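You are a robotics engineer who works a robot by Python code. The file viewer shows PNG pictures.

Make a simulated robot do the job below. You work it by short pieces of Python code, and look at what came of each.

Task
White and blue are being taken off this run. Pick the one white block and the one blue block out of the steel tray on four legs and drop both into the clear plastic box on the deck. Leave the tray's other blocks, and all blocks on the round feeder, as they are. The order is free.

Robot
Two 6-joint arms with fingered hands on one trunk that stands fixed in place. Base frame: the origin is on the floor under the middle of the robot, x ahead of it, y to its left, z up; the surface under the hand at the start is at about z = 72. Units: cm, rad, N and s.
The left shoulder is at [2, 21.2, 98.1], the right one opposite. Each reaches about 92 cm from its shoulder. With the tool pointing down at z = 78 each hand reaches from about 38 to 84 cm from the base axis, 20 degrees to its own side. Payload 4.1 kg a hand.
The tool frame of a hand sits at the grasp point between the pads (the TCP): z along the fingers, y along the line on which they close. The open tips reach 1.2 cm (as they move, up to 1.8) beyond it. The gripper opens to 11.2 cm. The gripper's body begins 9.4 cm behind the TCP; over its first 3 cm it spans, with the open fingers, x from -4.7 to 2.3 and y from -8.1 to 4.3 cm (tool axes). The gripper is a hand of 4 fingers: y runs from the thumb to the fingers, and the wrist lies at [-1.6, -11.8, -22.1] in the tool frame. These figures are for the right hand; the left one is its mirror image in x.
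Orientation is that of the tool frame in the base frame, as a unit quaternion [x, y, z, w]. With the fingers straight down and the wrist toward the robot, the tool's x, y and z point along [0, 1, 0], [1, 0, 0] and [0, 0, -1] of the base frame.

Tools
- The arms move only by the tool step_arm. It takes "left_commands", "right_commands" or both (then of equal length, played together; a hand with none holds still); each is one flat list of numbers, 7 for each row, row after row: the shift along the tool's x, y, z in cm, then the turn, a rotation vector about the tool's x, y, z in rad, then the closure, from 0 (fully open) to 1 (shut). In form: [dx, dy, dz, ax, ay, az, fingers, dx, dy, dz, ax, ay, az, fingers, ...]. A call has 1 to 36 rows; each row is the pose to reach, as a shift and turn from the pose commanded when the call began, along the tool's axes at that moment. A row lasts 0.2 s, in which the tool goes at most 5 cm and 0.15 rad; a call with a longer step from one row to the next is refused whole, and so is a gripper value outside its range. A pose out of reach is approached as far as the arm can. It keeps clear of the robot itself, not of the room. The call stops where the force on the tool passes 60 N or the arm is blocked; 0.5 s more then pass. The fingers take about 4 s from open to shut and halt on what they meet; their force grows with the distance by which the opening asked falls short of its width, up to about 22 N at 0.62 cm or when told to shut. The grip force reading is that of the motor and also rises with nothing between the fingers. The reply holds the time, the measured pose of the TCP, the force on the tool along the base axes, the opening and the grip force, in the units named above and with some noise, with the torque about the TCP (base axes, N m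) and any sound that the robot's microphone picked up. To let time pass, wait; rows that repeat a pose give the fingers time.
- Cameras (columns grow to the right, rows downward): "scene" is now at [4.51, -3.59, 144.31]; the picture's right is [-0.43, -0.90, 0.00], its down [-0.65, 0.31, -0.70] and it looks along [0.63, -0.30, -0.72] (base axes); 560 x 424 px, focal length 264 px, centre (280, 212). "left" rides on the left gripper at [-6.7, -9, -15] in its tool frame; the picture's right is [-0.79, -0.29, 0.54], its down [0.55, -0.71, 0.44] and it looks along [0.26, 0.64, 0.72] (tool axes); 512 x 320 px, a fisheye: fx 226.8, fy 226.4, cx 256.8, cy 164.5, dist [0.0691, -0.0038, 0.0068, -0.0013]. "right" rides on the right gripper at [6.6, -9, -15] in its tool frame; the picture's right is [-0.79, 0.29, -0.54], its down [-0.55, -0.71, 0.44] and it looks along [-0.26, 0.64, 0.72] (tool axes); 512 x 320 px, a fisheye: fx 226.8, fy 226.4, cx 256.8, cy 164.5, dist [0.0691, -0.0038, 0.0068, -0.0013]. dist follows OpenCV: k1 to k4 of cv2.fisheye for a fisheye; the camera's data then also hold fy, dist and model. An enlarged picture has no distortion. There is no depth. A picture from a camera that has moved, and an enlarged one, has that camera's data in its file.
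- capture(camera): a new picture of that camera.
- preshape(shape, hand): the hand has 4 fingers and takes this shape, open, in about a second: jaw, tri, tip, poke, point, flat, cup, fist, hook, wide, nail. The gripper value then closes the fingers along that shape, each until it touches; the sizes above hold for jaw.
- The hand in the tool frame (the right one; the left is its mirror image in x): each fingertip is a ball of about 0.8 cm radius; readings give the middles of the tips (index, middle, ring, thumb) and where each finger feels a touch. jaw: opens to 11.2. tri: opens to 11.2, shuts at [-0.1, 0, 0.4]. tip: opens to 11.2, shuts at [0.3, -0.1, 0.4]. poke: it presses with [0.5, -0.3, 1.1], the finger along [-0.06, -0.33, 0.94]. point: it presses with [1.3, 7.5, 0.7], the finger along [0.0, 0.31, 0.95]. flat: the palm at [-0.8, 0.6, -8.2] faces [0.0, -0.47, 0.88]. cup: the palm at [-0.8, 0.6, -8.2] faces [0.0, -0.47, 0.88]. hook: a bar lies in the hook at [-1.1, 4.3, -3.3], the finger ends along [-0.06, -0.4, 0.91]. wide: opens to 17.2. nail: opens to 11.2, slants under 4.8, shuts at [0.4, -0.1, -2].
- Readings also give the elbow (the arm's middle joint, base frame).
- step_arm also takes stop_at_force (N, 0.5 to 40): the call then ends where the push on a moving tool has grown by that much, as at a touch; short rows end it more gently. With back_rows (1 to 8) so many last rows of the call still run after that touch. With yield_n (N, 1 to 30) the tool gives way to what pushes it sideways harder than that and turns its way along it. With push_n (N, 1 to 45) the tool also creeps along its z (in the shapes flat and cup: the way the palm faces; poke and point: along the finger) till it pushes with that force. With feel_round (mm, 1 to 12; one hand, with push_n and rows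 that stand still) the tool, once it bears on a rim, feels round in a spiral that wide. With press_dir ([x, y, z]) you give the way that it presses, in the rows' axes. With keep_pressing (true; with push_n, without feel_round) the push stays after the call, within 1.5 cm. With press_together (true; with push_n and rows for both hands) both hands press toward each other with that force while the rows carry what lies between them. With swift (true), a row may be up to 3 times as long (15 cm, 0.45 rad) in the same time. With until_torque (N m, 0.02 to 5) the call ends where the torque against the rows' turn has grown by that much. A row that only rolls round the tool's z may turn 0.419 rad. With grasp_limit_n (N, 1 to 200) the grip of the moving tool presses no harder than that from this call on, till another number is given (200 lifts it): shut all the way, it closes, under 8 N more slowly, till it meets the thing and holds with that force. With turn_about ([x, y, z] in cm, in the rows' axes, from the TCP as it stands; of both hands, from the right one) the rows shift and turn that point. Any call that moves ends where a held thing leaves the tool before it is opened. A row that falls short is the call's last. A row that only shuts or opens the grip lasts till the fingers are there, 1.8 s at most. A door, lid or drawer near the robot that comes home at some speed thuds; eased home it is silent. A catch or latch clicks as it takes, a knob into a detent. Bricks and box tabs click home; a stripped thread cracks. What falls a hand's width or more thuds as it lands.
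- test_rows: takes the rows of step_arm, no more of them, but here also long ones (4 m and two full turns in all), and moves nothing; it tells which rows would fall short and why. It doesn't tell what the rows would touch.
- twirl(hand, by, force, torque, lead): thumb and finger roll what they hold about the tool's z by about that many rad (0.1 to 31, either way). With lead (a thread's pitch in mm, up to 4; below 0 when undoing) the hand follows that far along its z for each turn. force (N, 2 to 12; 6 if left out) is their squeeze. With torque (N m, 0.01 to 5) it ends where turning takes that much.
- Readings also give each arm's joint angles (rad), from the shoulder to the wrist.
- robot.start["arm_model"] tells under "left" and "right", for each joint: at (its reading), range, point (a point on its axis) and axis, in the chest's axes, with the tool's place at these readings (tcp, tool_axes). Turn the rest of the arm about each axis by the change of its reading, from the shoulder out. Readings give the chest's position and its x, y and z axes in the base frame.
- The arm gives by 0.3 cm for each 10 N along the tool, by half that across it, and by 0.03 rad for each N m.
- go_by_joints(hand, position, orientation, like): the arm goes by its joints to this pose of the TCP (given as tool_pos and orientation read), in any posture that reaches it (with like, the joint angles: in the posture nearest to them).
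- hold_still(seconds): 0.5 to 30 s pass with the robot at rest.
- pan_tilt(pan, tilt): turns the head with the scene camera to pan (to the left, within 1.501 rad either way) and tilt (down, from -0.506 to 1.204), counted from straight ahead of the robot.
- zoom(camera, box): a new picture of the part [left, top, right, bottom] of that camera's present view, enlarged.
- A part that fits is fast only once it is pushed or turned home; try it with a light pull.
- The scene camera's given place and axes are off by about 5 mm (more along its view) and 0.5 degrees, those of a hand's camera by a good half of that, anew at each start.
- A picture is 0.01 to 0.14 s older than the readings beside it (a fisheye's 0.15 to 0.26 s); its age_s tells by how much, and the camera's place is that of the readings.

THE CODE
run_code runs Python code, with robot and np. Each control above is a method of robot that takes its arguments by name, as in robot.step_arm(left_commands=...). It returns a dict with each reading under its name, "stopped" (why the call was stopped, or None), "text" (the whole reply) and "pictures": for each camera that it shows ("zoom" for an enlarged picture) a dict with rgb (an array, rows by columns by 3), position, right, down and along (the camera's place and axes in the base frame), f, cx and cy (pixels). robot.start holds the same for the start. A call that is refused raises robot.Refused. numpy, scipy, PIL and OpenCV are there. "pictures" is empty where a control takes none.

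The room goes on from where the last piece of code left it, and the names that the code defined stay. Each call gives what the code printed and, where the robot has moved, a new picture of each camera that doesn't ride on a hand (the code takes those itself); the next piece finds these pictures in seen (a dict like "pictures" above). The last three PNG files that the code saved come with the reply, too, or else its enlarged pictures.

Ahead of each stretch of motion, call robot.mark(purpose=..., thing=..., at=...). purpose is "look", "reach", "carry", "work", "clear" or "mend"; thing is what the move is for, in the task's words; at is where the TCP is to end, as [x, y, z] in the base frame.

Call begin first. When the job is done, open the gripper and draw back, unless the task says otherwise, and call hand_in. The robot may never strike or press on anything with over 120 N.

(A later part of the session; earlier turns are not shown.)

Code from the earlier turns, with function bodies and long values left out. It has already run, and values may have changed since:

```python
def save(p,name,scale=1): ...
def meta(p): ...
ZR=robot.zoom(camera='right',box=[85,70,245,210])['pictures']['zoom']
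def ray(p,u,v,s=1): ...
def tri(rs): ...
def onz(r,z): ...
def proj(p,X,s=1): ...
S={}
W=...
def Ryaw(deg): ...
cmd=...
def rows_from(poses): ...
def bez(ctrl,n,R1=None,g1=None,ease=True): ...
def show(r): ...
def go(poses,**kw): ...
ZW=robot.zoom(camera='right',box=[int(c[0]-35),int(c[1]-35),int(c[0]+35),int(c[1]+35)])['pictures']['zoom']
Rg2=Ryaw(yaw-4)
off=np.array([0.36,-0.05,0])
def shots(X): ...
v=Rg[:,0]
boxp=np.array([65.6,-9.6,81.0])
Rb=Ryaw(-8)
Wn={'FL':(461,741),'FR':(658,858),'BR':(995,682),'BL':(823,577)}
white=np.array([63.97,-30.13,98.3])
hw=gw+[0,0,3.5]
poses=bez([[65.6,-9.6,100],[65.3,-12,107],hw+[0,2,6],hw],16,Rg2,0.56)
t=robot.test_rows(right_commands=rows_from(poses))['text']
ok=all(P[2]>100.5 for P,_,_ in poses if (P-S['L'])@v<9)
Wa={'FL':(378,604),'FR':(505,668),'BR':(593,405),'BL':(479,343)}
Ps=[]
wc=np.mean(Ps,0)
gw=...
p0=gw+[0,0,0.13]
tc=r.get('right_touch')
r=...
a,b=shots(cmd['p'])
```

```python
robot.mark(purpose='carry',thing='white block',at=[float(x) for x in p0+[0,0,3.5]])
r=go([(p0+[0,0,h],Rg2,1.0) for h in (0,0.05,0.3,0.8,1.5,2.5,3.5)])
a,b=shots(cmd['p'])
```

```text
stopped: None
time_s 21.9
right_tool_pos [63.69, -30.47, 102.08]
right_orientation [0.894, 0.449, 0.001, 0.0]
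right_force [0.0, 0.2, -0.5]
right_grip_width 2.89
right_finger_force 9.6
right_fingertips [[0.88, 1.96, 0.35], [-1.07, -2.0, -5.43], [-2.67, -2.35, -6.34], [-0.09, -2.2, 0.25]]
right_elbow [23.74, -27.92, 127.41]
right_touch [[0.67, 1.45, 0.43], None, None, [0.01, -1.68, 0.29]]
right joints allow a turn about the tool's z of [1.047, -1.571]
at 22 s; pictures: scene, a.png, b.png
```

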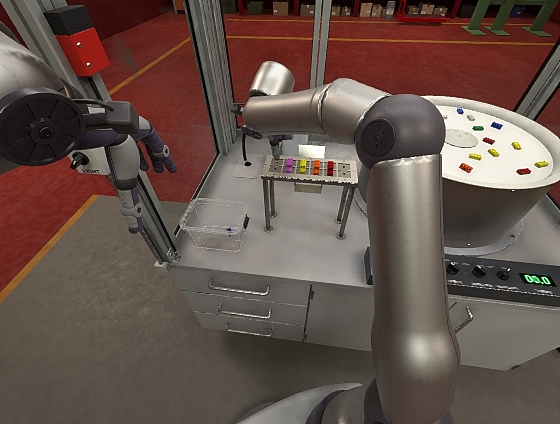

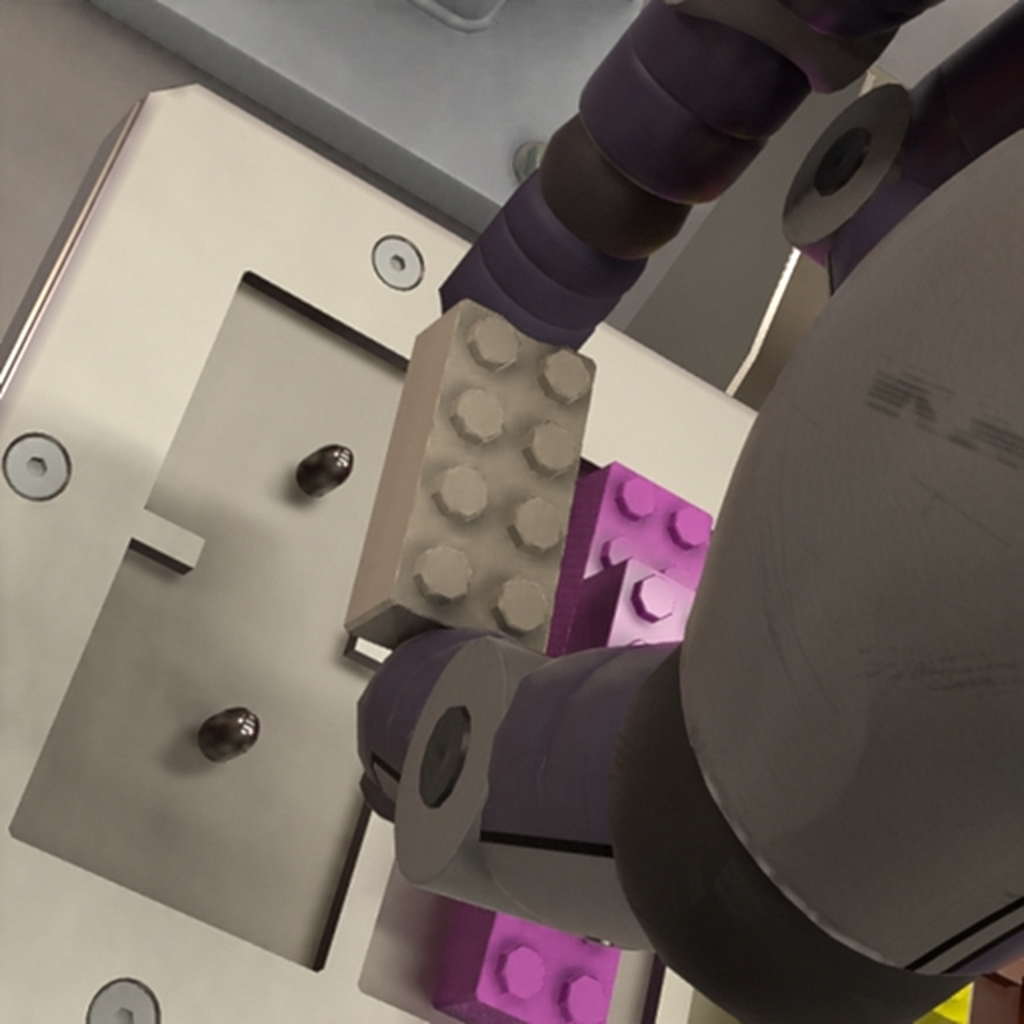

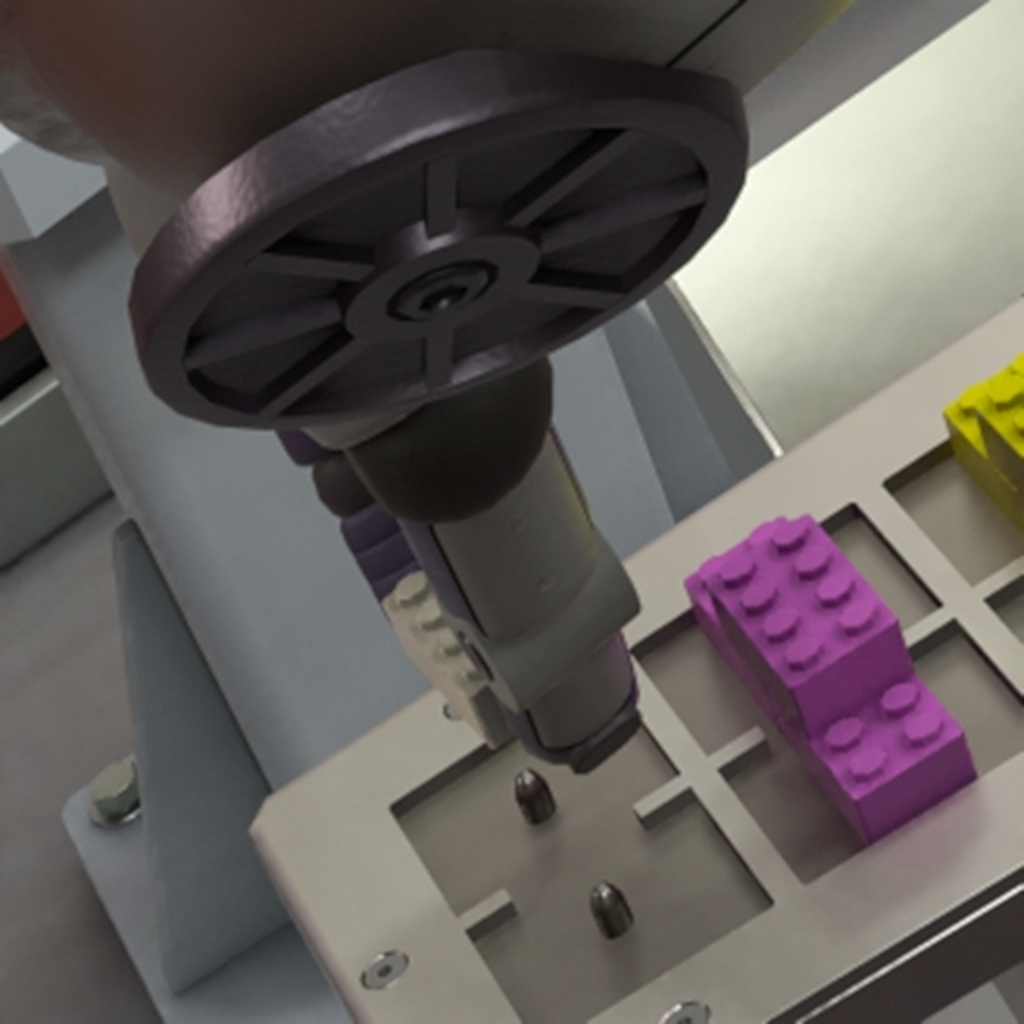

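```python
print('blue in box',onz(ray(seen['scene'],230,231),72.6))
boxw=boxp+1.5*v
poses=bez([cmd['p']+[0.1,3,4],[66,-10.5,106],[boxw[0],boxw[1],99],boxw],16,Rb,1.0)
t=robot.test_rows(right_commands=rows_from(poses))['text'];print(t)
ok=all(P[2]>100.5 for P,_,_ in poses if (P-S['L'])@v<9);print(ok)
if t.startswith('every row') and ok:
    robot.mark(purpose='carry',thing='white block',at=[float(x) for x in boxw])
    r=go(poses)
    if not r['stopped']:
        robot.mark(purpose='clear',thing='white block',at=[float(x) for x in boxw])
        r=go([(boxw,Rb,0.56)])
    save(robot.capture(camera='right')['pictures']['right'],'a.png',2)
```

```text
blue in box [ 66.65 -13.64  72.6 ]
every row is in reach
right fingertips at the last pose, as now bent (base frame): [[68.4, -7.8, 80.6], [64.2, -9.2, 86.4], [63.6, -10.7, 87.3], [64.1, -8.1, 80.7]]
True
stopped: None
time_s 25.3
right_tool_pos [66.41, -8.22, 81.03]
right_orientation [0.756, 0.655, -0.001, 0.0]
right_force [-0.4, -0.7, -0.2]
right_grip_width 2.81
right_finger_force 10.2
right_fingertips [[0.88, 1.96, 0.35], [-1.15, -2.02, -5.47], [-2.67, -2.35, -6.34], [0.01, -2.26, 0.31]]
right_elbow [32.84, -20.94, 119.23]
right_touch [[0.68, 1.51, 0.4], None, None, [0.1, -1.63, 0.33]]
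right joints allow a turn about the tool's z of [1.222, -0.524]
stopped: None
time_s 26.8
right_tool_pos [66.41, -8.21, 81.07]
right_orientation [0.756, 0.655, -0.001, 0.0]
right_force [0.8, -0.4, -0.8]
right_grip_width 4.86
right_finger_force 0.0
right_fingertips [[0.89, 3.12, 0.5], [-1.13, -1.62, -3.69], [-2.66, -2.19, -4.6], [0.0, -3.4, 0.44]]
right_elbow [32.84, -20.94, 119.23]
left_mean force [0.09, 0.14, 0.04]
right_mean force [-0.06, -0.15, -0.04]
right joints allow a turn about the tool's z of [1.222, -0.524]
at 27 s; pictures: scene, a.png
```

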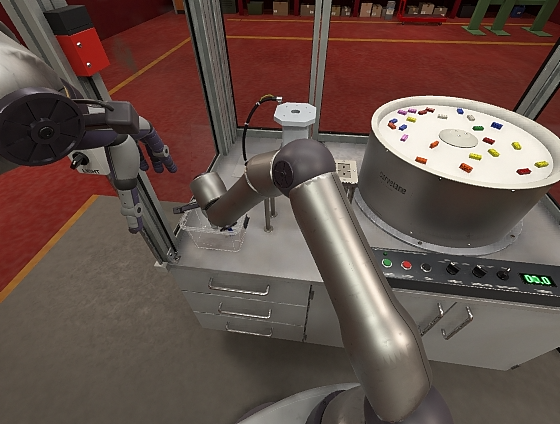

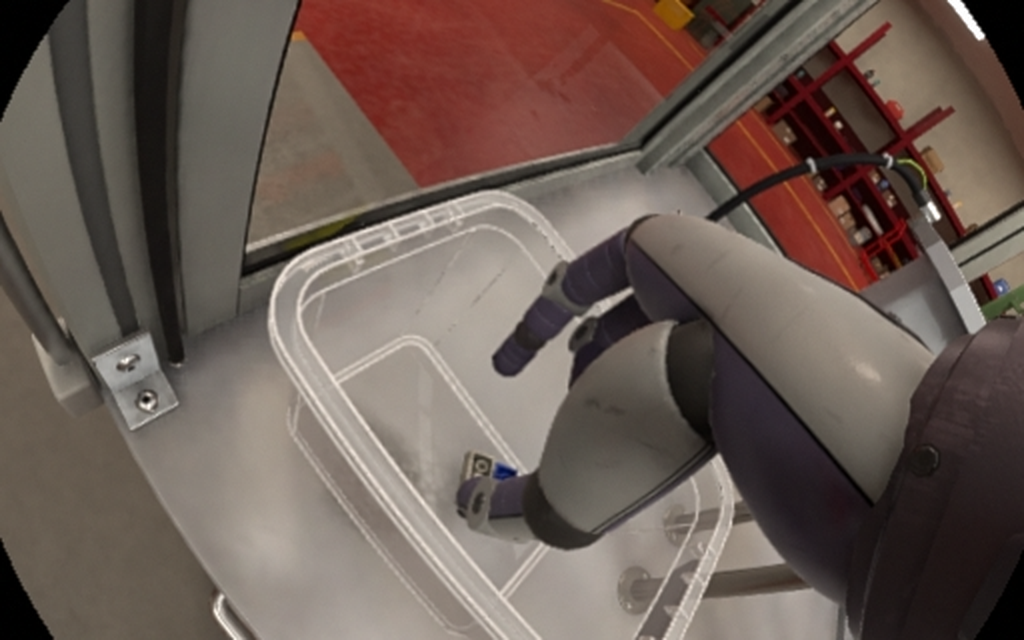

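```python
end=np.array([63,-20,108.])
poses=bez([[boxw[0],boxw[1],100],end],13,Rb,0.56)
poses=[(P,R,0.56 if i<5 else 0.56*(12-i)/8) for i,(P,R,g) in enumerate(poses)]
t=robot.test_rows(right_commands=rows_from(poses))['text'];print(t)
if t.startswith('every row'):
    robot.mark(purpose='clear',thing='clear plastic box',at=[float(x) for x in end])
    r=go(poses)
F1=robot.zoom(camera='scene',box=[255,130,365,213])['pictures']['zoom']
F2=robot.zoom(camera='scene',box=[160,170,280,270])['pictures']['zoom']
Rr=robot.capture(camera='right')['pictures']['right']
F3=robot.zoom(camera='left',box=[245,115,350,220])['pictures']['zoom']
save(F1,'a.png',2);save(F2,'b.png',2);save(F3,'c.png',2)
```

```text
every row is in reach
right fingertips at the last pose, as now bent (base frame): [[66.1, -19.5, 107.5], [61.2, -20.9, 111.6], [60.4, -22.4, 112.6], [59.5, -19.5, 107.7]]
stopped: None
time_s 29.9
right_tool_pos [63.02, -19.98, 108.0]
right_orientation [0.756, 0.655, -0.001, 0.0]
right_force [-0.2, 0.0, -0.2]
right_grip_width 10.61
right_finger_force 0.1
right_fingertips [[1.23, 6.2, 0.39], [-1.14, -1.58, -3.51], [-2.66, -2.19, -4.6], [0.0, -6.36, 0.2]]
right_elbow [21.76, -25.18, 129.37]
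right joints allow a turn about the tool's z of [1.222, -1.047]
at 30 s; pictures: scene, a.png, b.png, c.png
```

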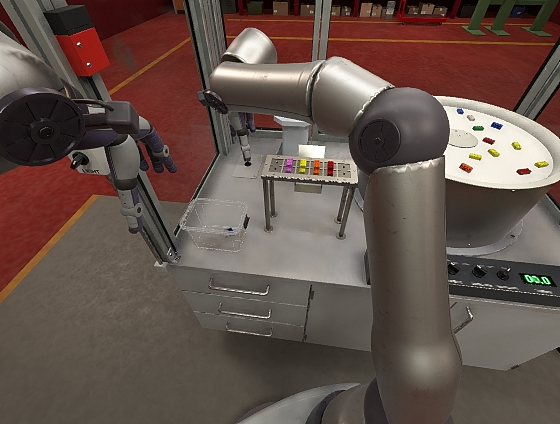

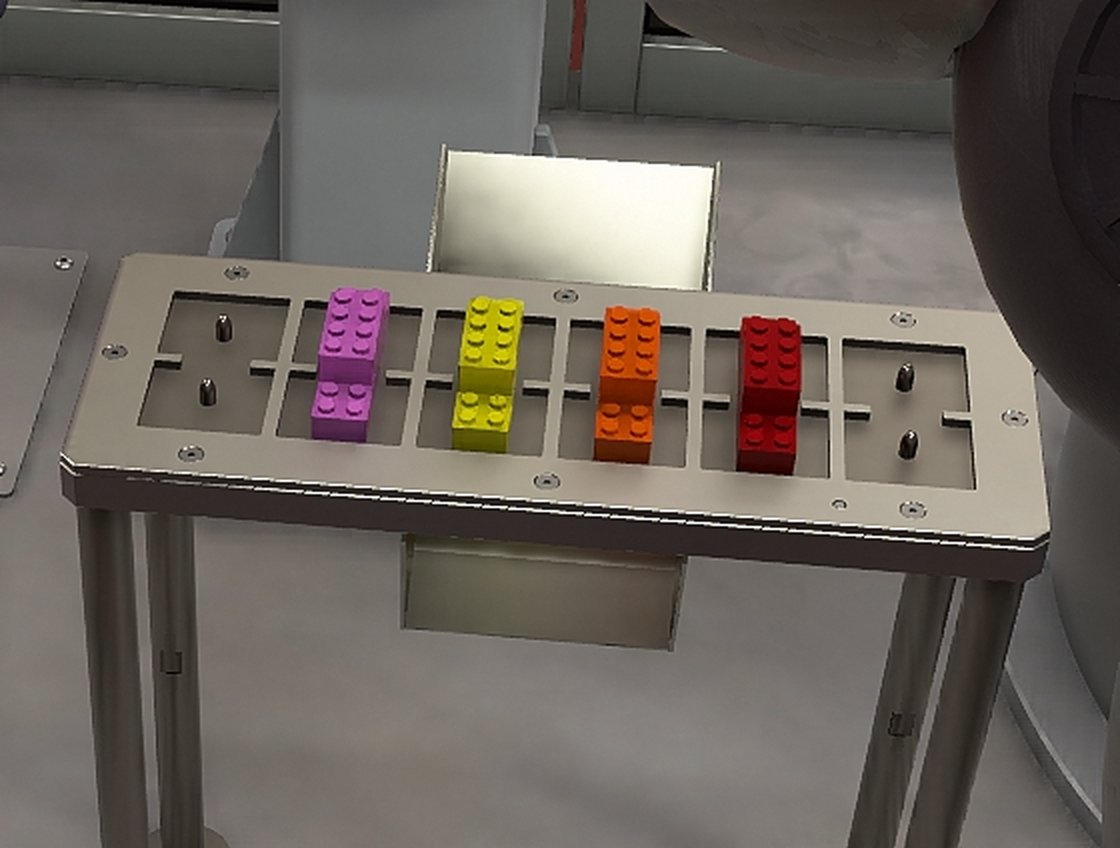

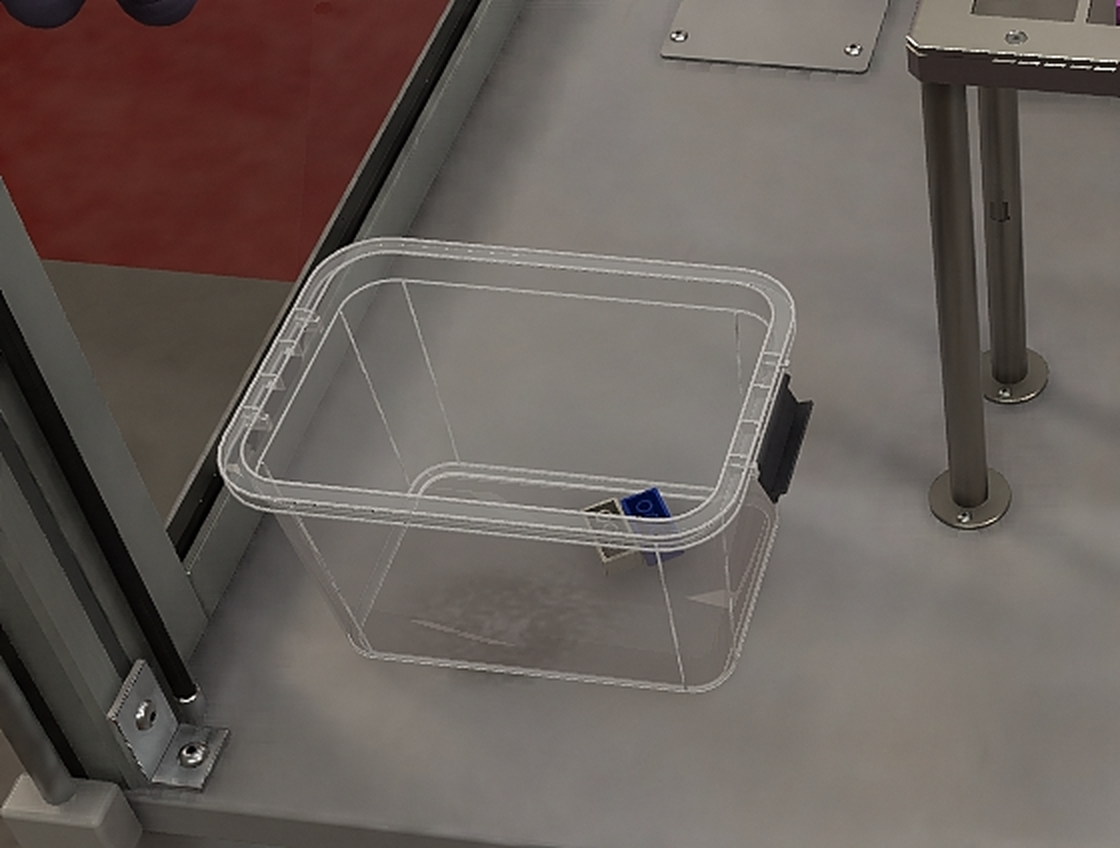

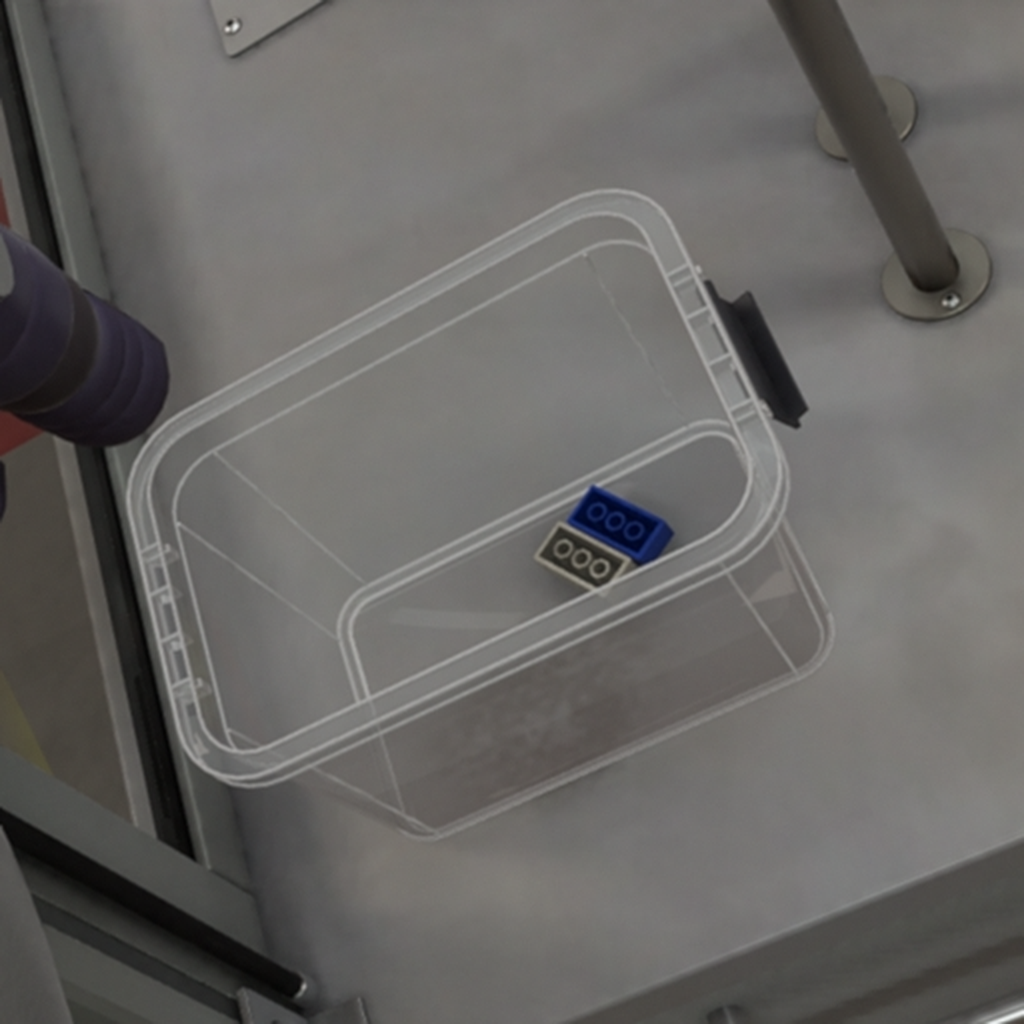

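Request:
hand_in()

```text
Handed in.
```

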